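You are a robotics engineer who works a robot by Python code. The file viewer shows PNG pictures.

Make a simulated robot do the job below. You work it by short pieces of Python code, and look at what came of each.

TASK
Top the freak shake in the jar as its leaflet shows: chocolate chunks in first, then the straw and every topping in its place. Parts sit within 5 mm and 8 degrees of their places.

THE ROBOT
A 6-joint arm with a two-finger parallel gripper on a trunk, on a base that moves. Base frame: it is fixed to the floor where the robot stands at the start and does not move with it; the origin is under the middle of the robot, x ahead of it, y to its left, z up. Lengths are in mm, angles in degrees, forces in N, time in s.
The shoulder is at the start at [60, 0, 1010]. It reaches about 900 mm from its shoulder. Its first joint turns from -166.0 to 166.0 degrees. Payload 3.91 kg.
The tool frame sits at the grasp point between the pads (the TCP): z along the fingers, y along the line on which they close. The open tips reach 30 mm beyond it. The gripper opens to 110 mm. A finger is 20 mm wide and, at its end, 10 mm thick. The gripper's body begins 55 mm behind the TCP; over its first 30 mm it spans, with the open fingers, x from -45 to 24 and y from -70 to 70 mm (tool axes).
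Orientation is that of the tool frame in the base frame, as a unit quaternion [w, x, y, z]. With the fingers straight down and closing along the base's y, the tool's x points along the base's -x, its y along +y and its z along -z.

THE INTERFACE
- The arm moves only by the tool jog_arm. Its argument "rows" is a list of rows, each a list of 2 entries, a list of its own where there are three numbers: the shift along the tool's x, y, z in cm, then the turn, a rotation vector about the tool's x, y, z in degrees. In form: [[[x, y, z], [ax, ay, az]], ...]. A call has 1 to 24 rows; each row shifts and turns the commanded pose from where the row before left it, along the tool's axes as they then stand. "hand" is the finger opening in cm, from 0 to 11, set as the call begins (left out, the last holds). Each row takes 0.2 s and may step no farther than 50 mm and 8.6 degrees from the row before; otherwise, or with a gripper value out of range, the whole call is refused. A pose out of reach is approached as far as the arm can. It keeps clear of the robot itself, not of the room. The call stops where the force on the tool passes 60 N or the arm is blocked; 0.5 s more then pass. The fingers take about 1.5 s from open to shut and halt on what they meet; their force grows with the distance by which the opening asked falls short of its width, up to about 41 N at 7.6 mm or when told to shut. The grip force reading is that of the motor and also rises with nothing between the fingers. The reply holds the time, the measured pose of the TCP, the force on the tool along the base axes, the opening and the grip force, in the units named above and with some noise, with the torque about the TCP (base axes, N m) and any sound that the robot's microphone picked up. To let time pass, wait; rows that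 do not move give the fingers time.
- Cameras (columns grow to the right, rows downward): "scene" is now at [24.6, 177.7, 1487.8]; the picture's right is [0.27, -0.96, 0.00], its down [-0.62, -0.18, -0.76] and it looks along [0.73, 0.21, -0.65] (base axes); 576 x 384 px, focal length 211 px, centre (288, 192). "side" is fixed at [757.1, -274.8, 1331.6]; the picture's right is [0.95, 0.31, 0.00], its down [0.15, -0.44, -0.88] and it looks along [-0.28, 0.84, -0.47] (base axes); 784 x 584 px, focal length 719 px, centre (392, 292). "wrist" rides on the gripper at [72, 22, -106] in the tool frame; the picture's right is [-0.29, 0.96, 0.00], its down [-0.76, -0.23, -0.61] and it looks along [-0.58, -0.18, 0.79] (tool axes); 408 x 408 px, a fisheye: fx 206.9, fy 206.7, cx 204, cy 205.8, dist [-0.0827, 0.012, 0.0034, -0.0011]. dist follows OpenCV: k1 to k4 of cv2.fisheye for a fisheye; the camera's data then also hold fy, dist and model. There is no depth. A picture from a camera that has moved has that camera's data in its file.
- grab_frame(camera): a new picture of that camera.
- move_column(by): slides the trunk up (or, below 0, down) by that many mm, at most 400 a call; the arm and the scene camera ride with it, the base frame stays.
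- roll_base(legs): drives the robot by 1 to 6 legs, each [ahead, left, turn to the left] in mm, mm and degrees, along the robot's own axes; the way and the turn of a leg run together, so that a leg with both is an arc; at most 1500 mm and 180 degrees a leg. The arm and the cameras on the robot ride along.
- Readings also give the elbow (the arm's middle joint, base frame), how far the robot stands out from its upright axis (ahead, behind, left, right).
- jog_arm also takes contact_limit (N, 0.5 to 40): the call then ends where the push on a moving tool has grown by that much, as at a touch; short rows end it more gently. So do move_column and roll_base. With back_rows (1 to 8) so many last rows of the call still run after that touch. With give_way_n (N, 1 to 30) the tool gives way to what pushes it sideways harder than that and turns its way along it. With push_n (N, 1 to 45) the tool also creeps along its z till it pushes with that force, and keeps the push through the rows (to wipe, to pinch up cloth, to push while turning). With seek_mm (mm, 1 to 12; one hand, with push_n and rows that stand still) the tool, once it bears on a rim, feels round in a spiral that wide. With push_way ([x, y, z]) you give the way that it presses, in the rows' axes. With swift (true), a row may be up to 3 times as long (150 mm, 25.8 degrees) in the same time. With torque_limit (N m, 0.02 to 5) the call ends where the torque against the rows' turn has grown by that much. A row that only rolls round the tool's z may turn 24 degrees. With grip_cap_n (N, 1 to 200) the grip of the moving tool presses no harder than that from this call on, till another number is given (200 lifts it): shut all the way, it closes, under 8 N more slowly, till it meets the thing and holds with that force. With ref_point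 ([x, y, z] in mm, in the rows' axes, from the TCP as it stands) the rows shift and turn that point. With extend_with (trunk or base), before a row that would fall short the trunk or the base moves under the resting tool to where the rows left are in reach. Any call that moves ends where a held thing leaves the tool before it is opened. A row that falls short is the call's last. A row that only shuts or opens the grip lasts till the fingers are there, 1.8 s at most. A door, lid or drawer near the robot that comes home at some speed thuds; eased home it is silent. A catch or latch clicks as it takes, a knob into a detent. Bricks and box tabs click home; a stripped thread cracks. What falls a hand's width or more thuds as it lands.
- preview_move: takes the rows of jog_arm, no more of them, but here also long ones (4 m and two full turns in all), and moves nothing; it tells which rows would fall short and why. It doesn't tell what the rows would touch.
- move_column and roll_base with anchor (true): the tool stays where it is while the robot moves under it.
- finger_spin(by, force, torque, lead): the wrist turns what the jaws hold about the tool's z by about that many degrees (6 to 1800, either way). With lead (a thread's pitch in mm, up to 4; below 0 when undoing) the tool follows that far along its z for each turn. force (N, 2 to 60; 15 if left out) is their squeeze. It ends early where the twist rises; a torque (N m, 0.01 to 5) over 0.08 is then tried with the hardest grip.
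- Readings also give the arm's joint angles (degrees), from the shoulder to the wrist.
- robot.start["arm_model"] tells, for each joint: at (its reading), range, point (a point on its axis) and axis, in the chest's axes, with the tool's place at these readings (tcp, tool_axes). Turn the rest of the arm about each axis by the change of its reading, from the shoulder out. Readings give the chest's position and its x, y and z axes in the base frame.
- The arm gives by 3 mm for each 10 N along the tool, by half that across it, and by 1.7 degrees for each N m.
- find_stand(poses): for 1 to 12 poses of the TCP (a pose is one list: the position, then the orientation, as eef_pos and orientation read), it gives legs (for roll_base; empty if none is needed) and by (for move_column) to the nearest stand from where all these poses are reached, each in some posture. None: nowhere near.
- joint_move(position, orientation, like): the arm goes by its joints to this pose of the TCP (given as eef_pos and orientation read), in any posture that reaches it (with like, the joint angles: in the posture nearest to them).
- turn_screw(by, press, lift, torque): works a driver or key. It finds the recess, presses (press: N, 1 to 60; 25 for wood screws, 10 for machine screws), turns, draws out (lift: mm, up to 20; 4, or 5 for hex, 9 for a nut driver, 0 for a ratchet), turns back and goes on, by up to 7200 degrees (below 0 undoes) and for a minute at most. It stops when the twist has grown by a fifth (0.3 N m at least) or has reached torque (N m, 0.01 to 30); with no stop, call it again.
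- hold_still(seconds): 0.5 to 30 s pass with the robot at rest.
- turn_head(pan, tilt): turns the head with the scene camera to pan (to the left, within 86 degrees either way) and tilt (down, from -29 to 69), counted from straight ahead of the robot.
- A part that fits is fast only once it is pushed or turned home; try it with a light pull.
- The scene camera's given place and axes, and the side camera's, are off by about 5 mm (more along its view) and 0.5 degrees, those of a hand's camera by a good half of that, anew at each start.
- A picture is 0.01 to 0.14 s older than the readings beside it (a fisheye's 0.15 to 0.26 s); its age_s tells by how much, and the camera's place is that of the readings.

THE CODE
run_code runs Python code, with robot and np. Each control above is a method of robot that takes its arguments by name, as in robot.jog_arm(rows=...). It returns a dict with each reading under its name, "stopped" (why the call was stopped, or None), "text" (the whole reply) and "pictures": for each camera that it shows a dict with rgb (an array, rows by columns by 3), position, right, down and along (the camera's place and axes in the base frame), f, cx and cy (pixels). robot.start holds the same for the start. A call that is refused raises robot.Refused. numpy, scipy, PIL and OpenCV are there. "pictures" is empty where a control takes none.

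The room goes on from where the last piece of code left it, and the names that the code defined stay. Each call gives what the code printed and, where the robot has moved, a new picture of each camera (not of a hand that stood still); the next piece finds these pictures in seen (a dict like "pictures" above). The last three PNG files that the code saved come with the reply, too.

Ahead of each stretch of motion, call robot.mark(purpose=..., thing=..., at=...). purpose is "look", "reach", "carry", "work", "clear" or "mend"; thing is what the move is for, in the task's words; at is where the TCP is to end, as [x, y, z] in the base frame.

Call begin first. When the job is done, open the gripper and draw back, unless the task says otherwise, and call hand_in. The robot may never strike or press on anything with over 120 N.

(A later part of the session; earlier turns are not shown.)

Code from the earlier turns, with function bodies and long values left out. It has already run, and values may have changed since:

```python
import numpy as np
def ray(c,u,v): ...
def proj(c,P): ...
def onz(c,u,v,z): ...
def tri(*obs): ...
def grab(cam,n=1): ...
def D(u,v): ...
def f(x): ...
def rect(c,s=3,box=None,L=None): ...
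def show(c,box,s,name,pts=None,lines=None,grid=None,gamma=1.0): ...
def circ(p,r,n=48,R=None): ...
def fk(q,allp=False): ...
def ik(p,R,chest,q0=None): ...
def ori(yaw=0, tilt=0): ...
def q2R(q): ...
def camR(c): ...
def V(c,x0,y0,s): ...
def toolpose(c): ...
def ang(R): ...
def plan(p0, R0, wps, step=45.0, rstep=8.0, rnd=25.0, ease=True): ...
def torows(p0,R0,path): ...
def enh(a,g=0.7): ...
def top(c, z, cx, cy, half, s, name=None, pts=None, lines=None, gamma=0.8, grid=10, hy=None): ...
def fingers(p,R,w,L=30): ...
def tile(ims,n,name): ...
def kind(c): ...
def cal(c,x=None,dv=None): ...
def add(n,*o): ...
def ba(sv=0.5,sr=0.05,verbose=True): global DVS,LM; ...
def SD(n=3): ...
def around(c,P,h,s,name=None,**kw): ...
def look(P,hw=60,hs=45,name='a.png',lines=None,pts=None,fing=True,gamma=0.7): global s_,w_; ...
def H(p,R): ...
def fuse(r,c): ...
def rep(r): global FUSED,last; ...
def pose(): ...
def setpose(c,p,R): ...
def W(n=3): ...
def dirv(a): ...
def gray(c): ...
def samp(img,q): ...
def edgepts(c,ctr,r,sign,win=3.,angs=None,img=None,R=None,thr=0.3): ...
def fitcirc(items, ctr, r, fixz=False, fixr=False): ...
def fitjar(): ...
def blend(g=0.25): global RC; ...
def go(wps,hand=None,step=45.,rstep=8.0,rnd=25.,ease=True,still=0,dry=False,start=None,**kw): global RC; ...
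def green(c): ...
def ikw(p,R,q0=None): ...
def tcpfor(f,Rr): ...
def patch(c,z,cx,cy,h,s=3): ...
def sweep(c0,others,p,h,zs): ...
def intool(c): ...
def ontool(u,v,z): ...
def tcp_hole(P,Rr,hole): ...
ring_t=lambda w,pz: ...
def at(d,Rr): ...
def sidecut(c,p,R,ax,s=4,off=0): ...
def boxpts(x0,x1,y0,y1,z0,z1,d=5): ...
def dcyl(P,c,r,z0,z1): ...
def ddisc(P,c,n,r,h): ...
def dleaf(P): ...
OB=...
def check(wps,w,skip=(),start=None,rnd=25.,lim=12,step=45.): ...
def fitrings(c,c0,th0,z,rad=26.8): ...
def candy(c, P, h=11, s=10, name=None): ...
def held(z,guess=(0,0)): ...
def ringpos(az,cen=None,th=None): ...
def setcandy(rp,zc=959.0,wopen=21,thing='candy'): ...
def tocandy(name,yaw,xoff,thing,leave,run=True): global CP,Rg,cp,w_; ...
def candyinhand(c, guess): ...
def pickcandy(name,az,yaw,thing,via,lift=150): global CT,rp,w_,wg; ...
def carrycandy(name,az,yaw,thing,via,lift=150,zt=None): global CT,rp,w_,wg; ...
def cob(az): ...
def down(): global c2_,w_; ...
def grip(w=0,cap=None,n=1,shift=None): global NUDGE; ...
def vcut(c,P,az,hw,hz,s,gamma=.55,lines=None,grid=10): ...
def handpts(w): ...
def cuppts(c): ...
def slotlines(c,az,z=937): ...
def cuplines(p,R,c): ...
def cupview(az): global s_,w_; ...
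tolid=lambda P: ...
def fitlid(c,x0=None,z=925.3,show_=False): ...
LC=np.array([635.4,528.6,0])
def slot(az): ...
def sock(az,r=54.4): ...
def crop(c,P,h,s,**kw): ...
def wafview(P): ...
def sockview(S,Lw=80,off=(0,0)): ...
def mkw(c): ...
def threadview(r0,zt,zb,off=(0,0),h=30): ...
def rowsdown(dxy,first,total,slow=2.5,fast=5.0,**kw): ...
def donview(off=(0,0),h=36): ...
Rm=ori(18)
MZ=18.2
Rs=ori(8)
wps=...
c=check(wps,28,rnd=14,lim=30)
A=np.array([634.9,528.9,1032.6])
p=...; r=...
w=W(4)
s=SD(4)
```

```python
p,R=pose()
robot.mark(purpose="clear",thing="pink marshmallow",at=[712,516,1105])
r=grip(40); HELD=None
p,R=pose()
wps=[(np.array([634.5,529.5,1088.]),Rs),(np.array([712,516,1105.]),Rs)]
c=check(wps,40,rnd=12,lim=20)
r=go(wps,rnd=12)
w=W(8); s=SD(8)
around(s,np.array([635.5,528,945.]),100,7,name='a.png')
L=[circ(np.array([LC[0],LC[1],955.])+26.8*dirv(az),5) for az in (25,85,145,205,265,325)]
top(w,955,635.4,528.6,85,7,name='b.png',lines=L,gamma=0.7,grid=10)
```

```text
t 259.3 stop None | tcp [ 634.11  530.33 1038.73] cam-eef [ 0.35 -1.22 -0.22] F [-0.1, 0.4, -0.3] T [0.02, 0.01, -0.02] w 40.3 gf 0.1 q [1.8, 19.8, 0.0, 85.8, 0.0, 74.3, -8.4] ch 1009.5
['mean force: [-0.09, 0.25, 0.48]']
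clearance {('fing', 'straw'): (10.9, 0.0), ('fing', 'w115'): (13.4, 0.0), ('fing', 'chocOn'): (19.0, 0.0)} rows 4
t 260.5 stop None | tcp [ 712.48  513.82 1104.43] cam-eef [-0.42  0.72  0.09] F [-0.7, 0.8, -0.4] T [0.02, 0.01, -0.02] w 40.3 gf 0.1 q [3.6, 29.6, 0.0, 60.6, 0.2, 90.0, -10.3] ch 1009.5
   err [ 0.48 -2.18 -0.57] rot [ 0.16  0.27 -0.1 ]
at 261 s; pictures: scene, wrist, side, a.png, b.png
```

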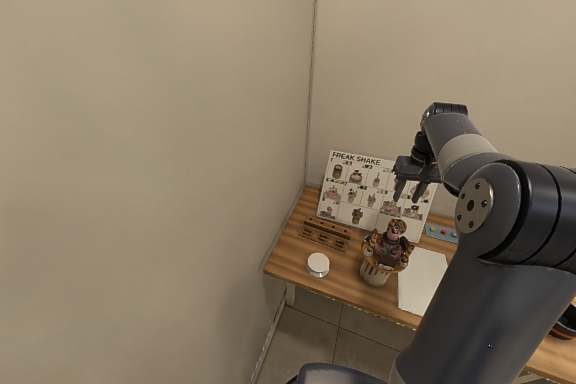

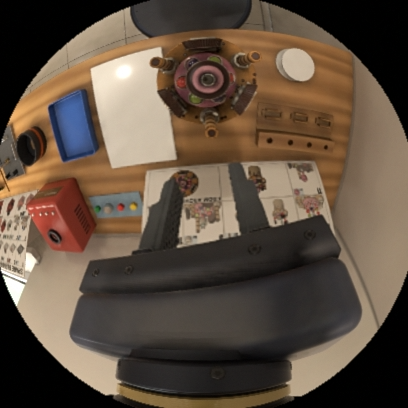

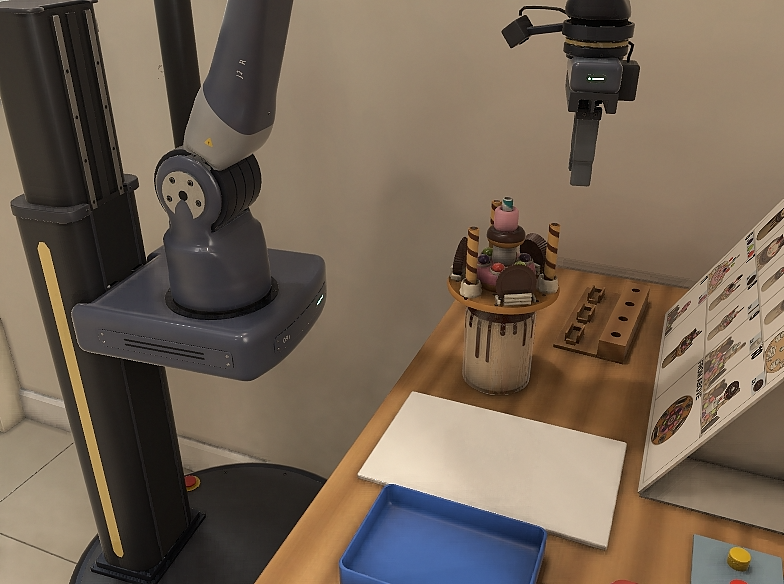

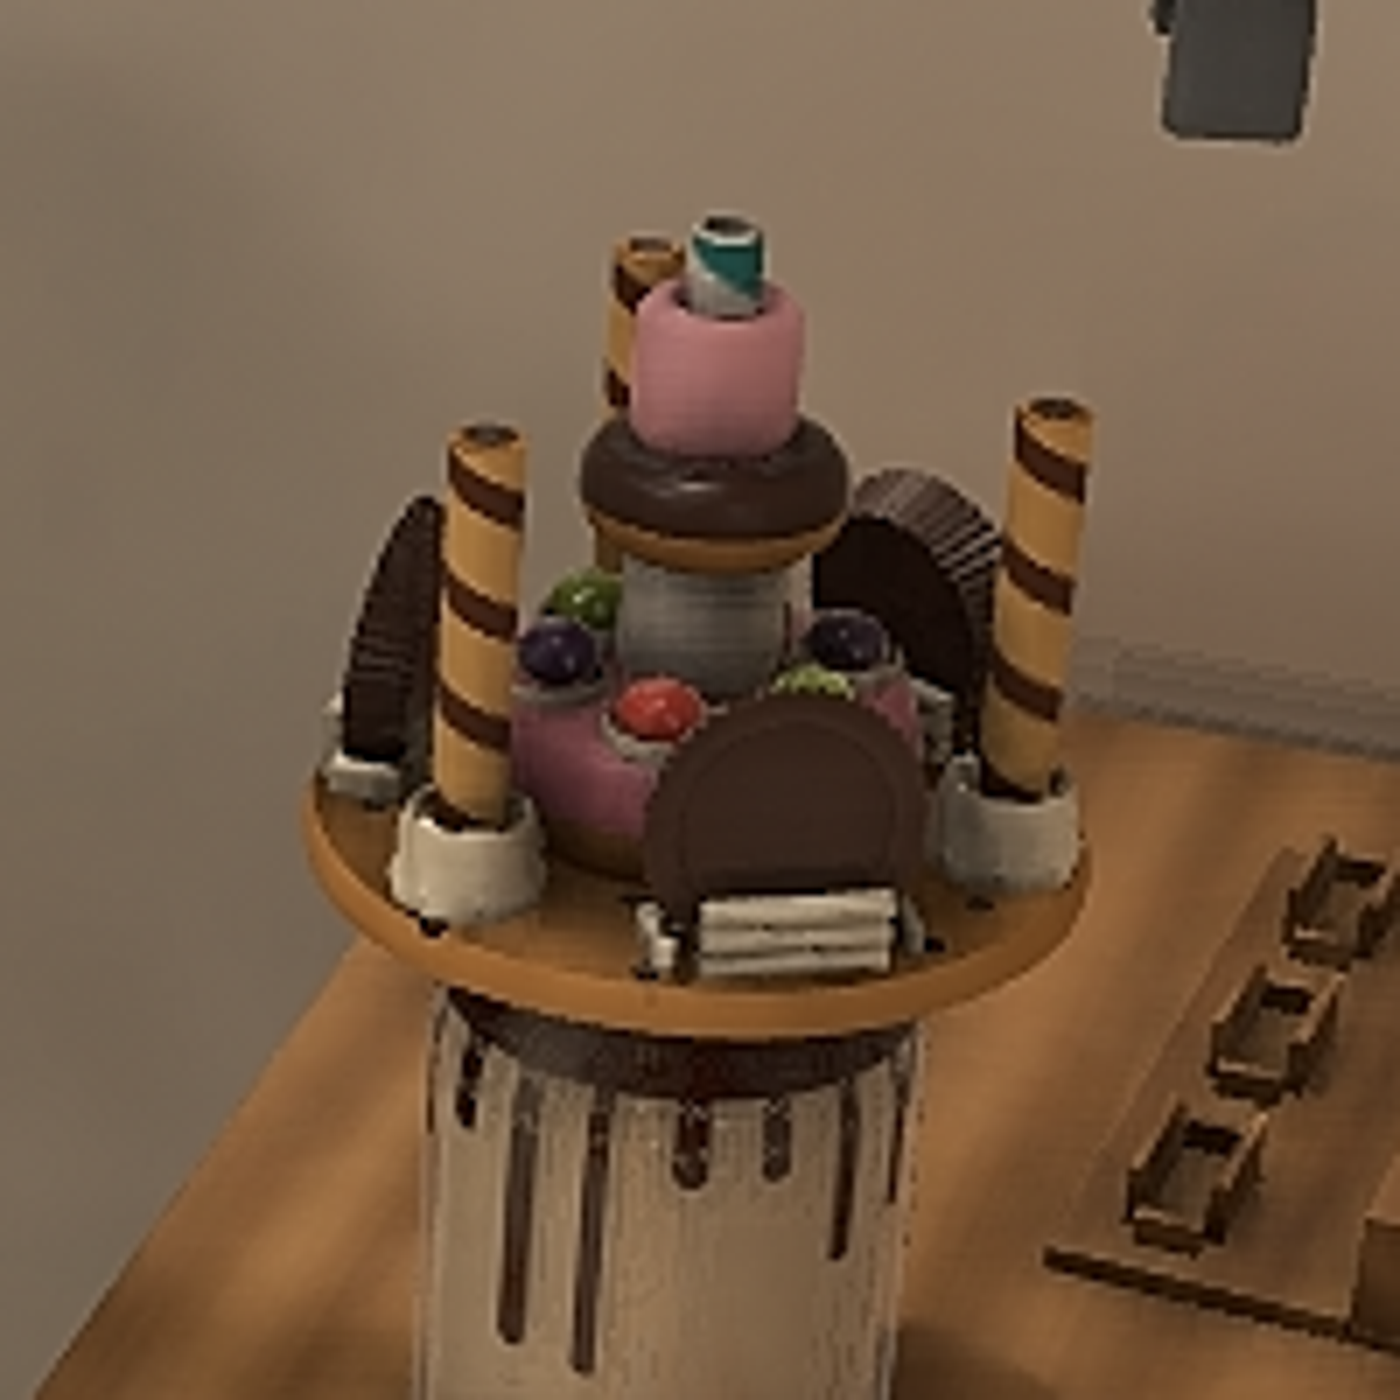

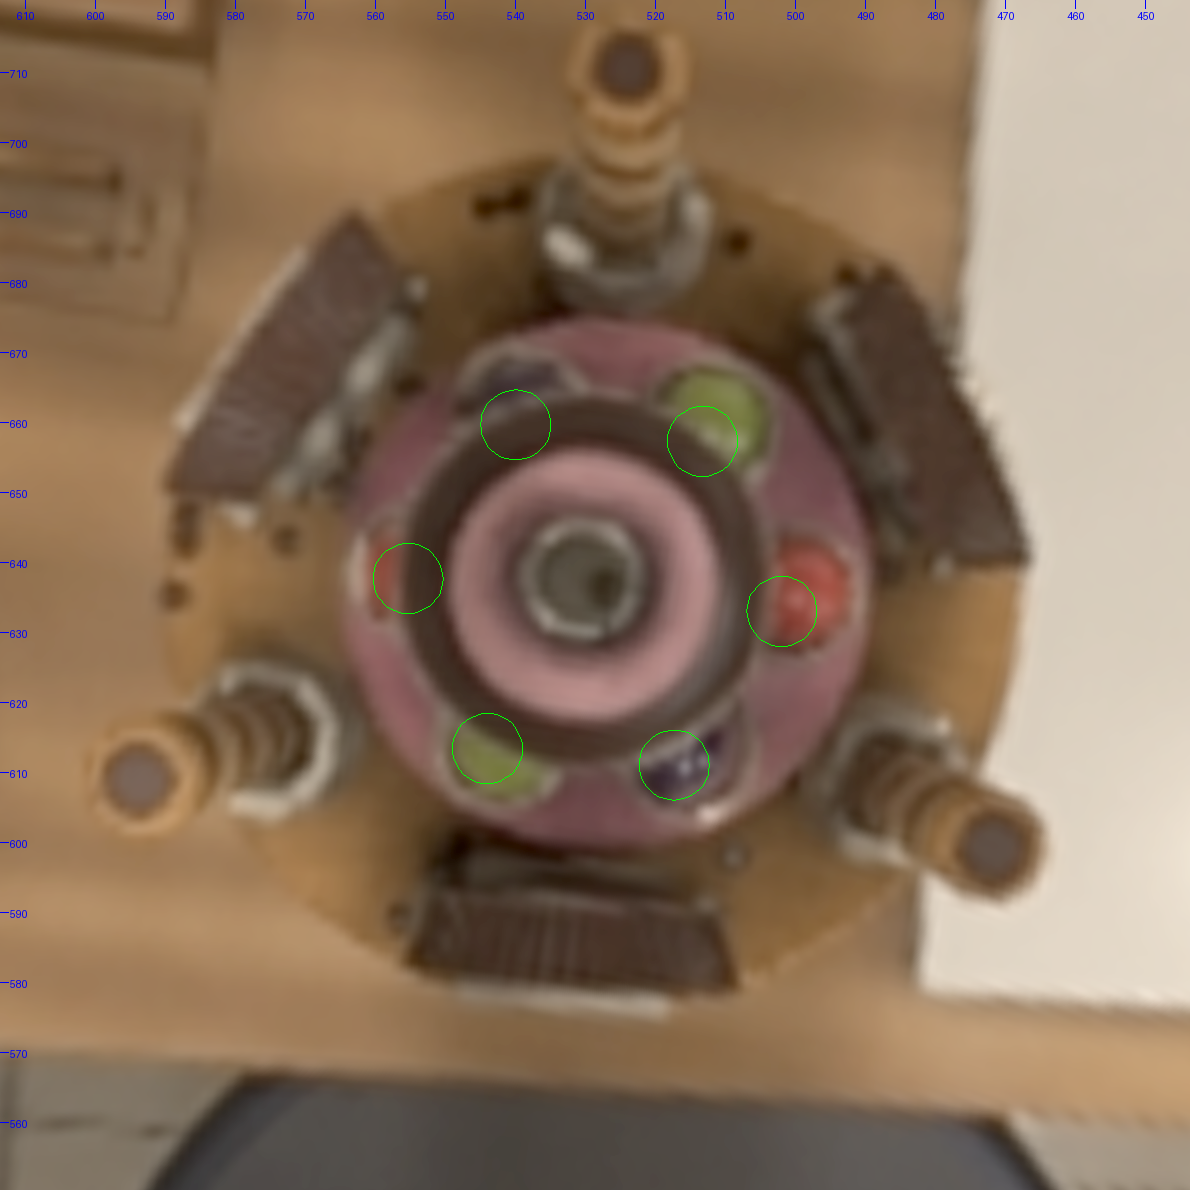

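```python
u,v=np.array(proj(s,np.array([635.5,528,945.]))).ravel()[:2]
i1,o1=crop(s,np.array([635.5,528,985.]),65,12,grid=10)
def tp(px,py): # pixel of b.png -> wrist pixel
    P=np.array([635.4+85-py/7,528.6+85-px/7,955.]); return np.array(proj(w,P)).ravel()[:2]
x0,y0=int(round(u))-100,int(round(v))-100
vs=V(s,x0,y0,7); vw=V(w,0,0,1)
for nm,a,b,base in [('w235',(487,434),(993,845),sock(235)),('w-5',(1055,408),(628,68),sock(-5)),('w115',(648,243),(137,778),sock(115)),('straw',(729,224),(582,580),LC+[0,0,925])]:
    q=tp(*b); P,res=tri(vs(*a),vw(q[0]+.5,q[1]+.5))
    d=P[:2]-base[:2]; print(nm,P.round(1),res,'offset of top',d.round(1),'lean',np.degrees(np.arctan(np.hypot(*d)/(P[2]-925))).round(1))
from PIL import Image
show(w,(135,150,335,250),9,'a.png')
sc=robot.grab_frame(camera='scene')['pictures']['scene']
Image.fromarray(sc['rgb'][140:300,290:460]).resize((1360,1280),Image.LANCZOS).save('b.png')
```

```text
w235 [ 605.2  483.2 1010.6] [1.6, 1.6] offset of top [ 1.  -0.9] lean 0.9
w-5 [ 692.3  524.1 1011.1] [1.3, 1.3] offset of top [2.7 0.3] lean 1.8
w115 [ 612.8  579.1 1010.9] [1.5, 1.5] offset of top [0.4 1.2] lean 0.9
straw [ 634.8  528.9 1034.9] [1.2, 1.2] offset of top [-0.6  0.3] lean 0.4
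at 261 s; pictures: a.png, b.png
```

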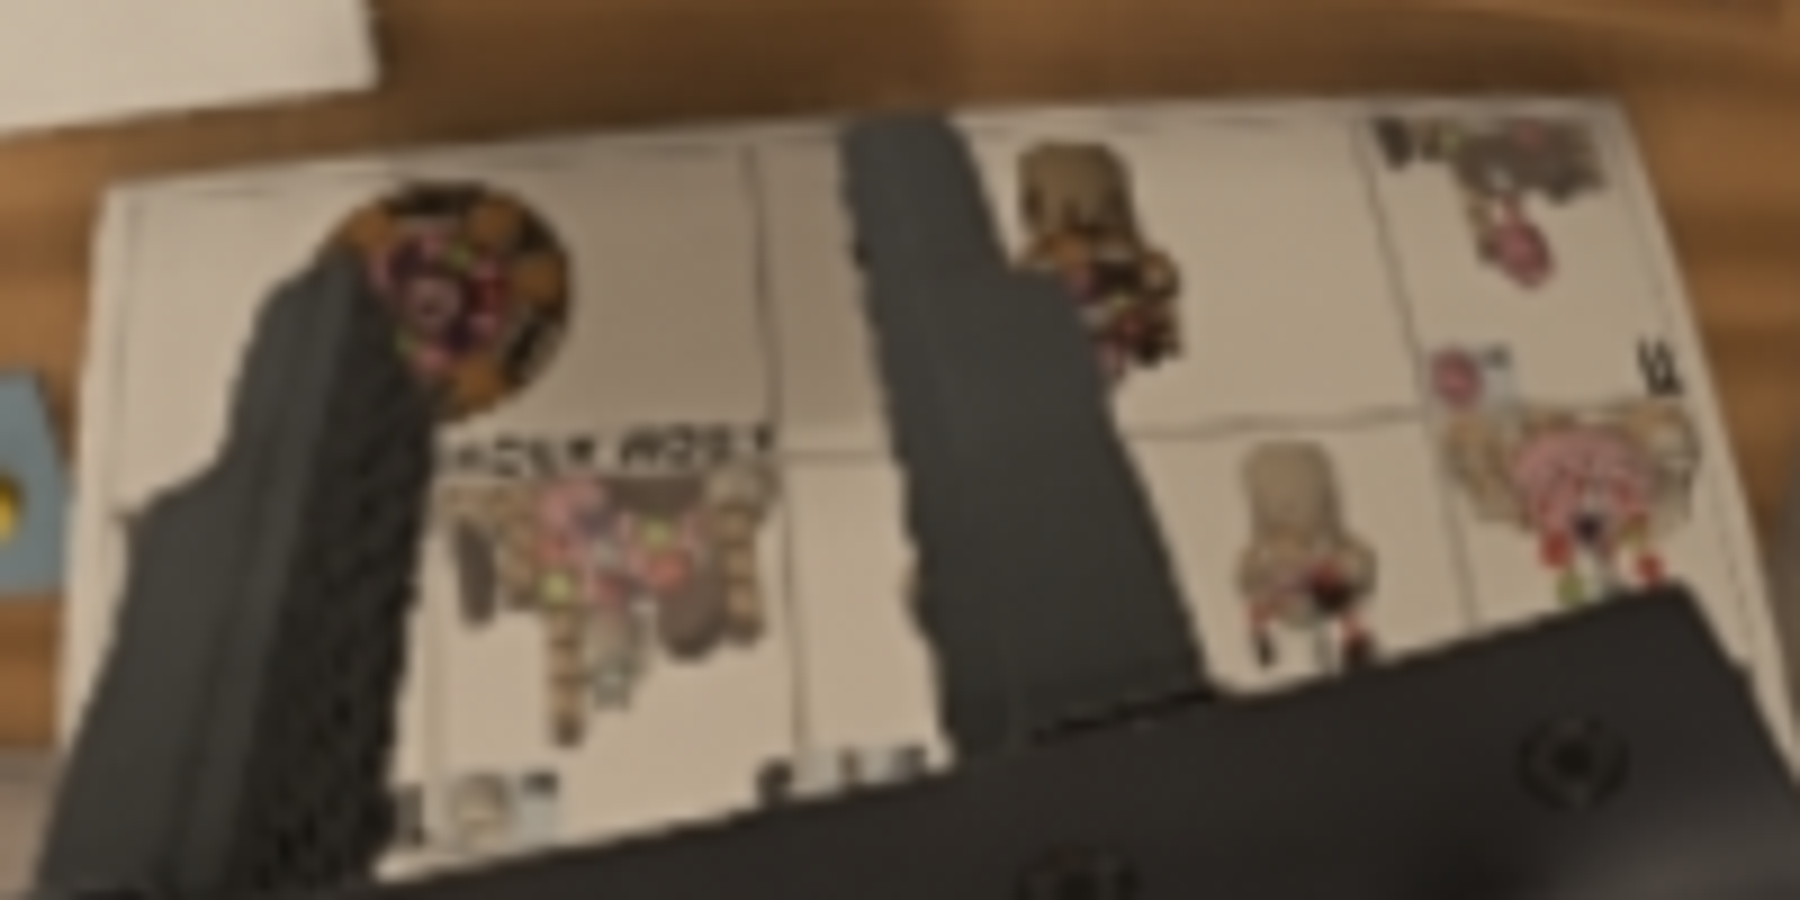

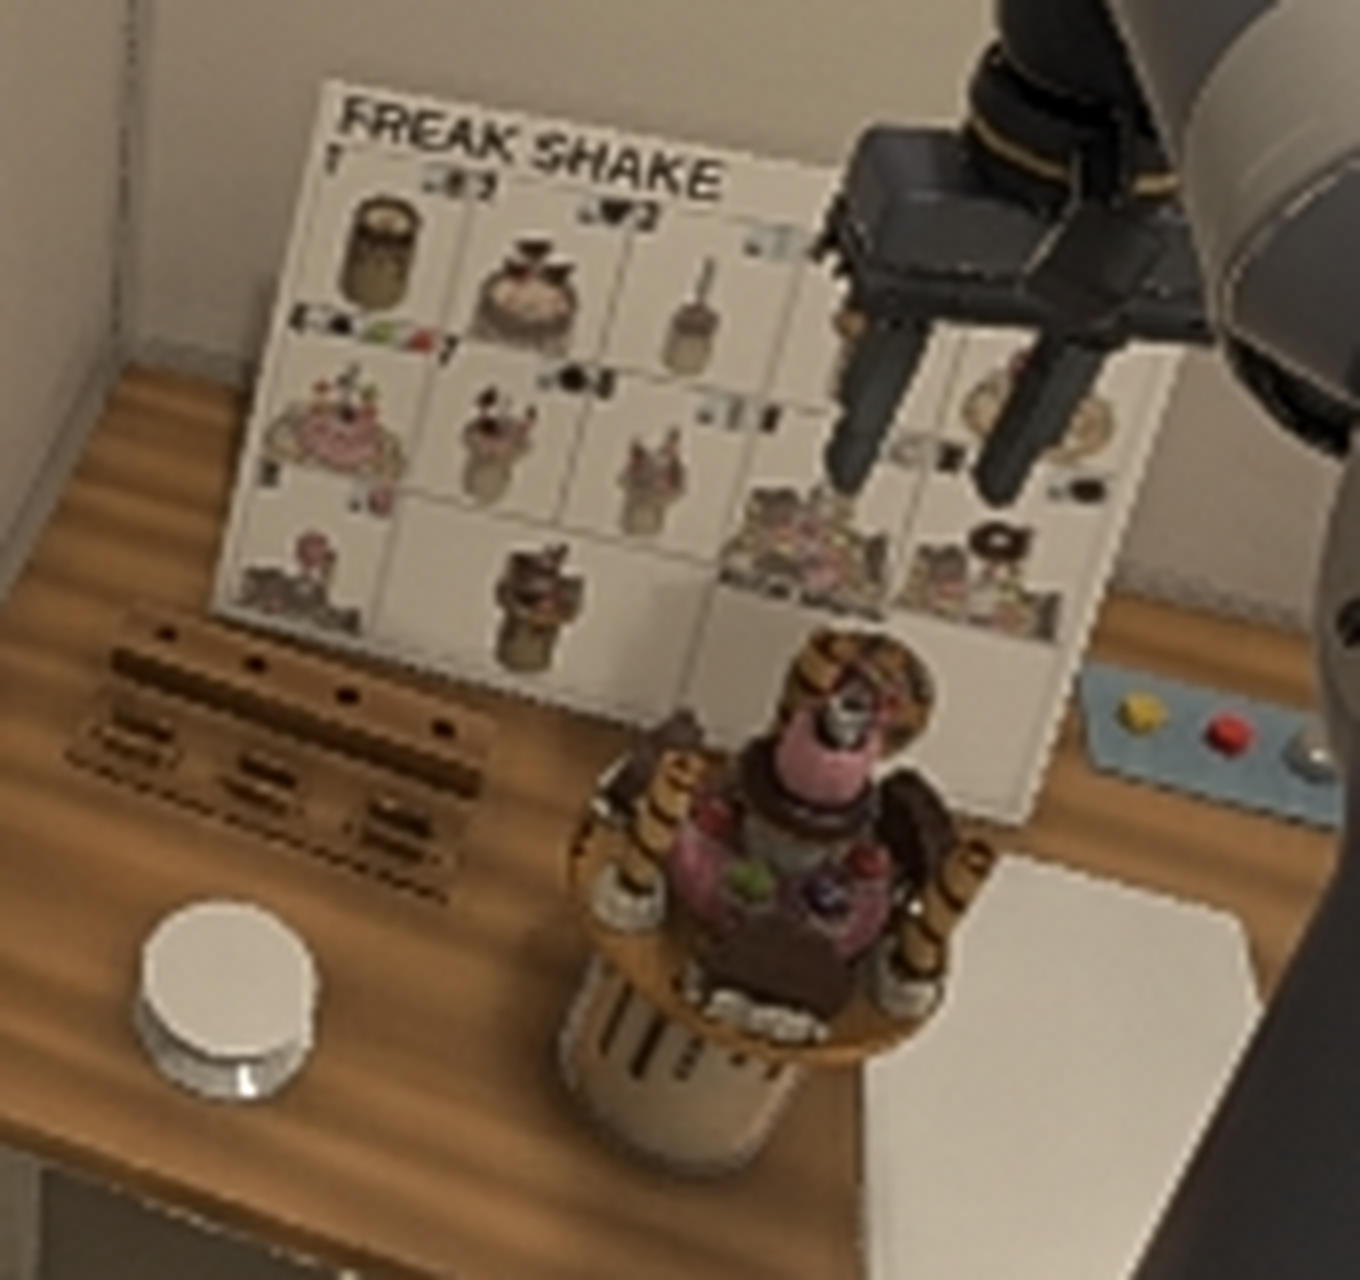

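```python
p,R=pose()
robot.mark(purpose="clear",thing="freak shake",at=[p[0],p[1],p[2]+55])
r=go([(p+[0,0,55],Rs)])
s=SD(5); around(s,np.array([635.5,528,925.]),130,5,name='a.png')
```

```text
t 261.5 stop None | tcp [ 712.49  513.93 1159.52] cam-eef [-0.69 -1.24 -0.6 ] F [-0.1, 0.3, -0.1] T [-0.02, -0.03, 0.0] w 40.3 gf 0.0 q [3.6, 29.6, 0.0, 51.4, 0.2, 99.1, -10.3] ch 1009.5
   err [0.02 0.11 0.09] rot [ 0.17  0.13 -0.05]
at 262 s; pictures: scene, wrist, side, a.png
```

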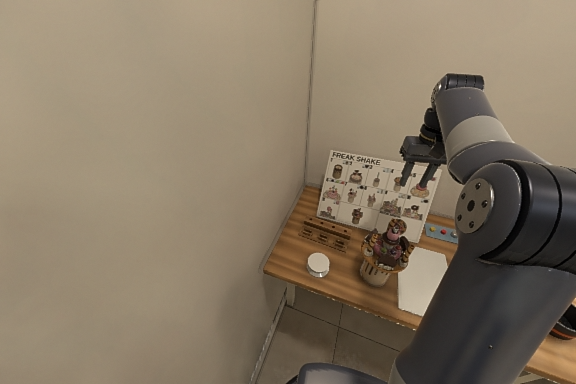

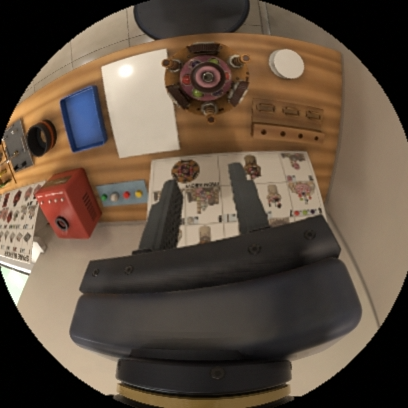

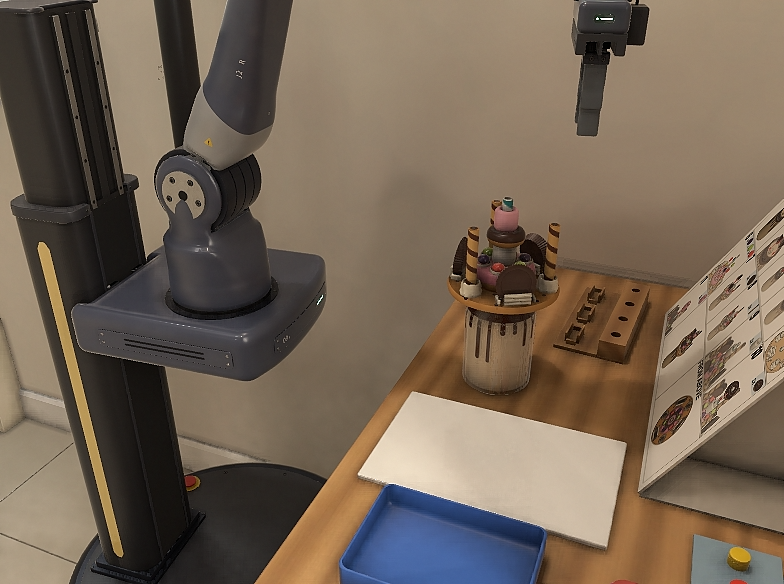

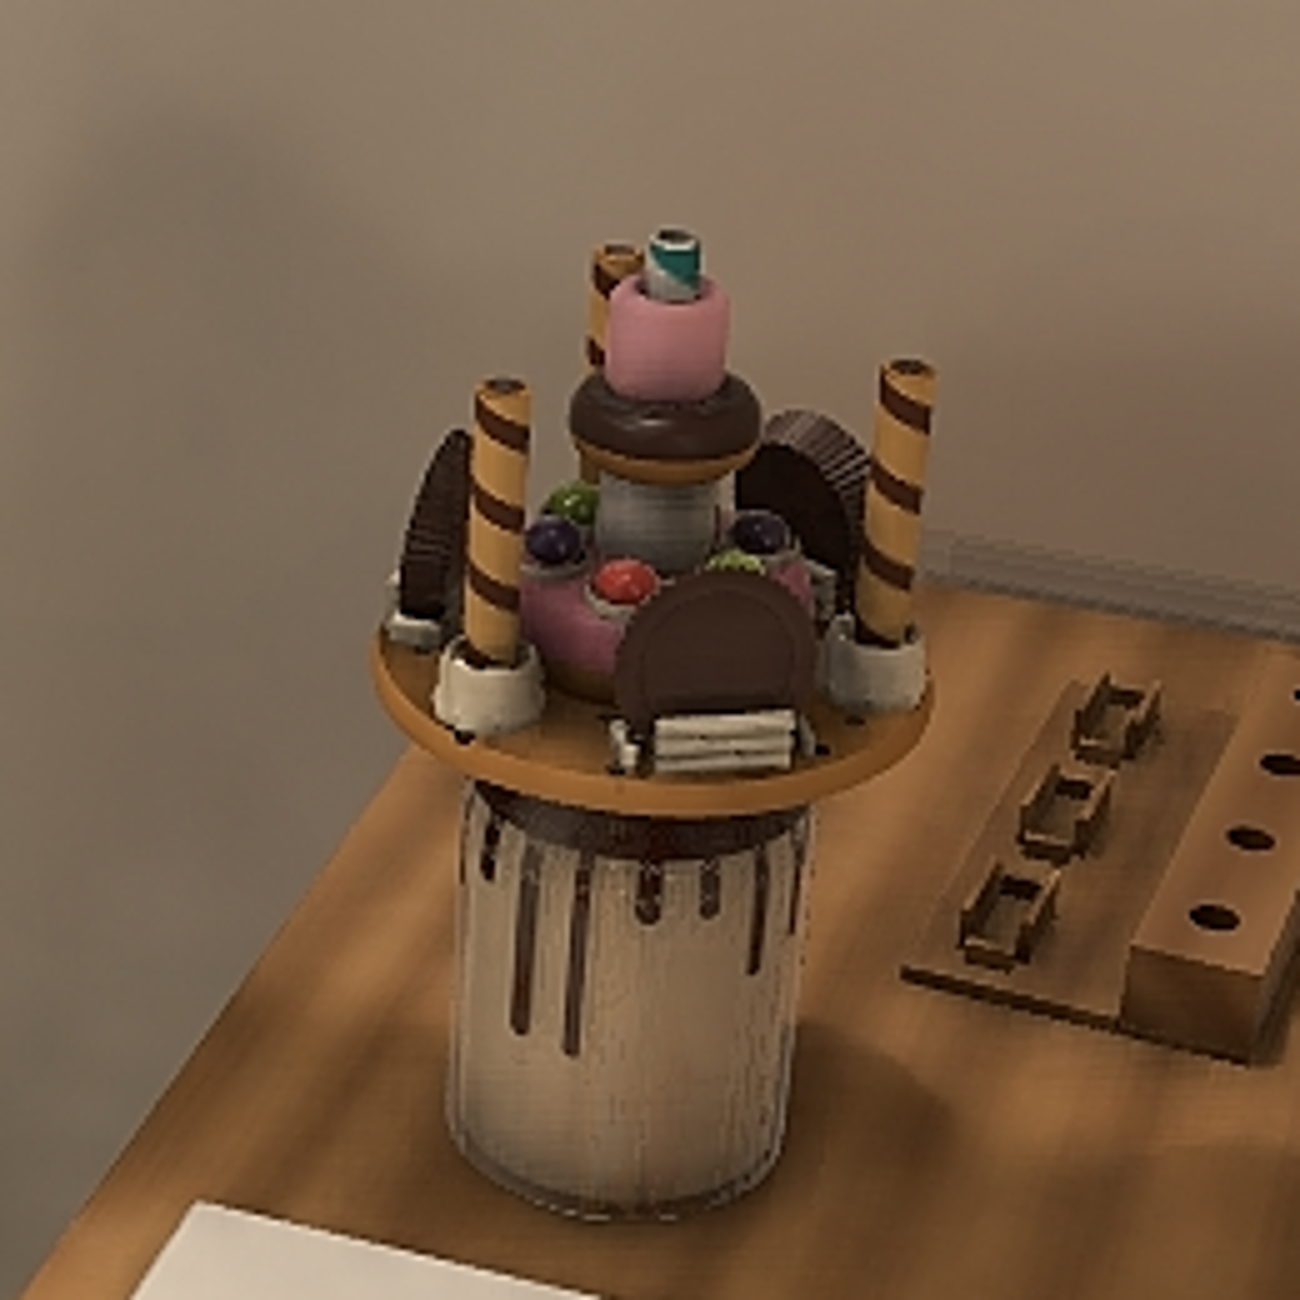

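Request:
hand_in()

```text
Handed in.
```

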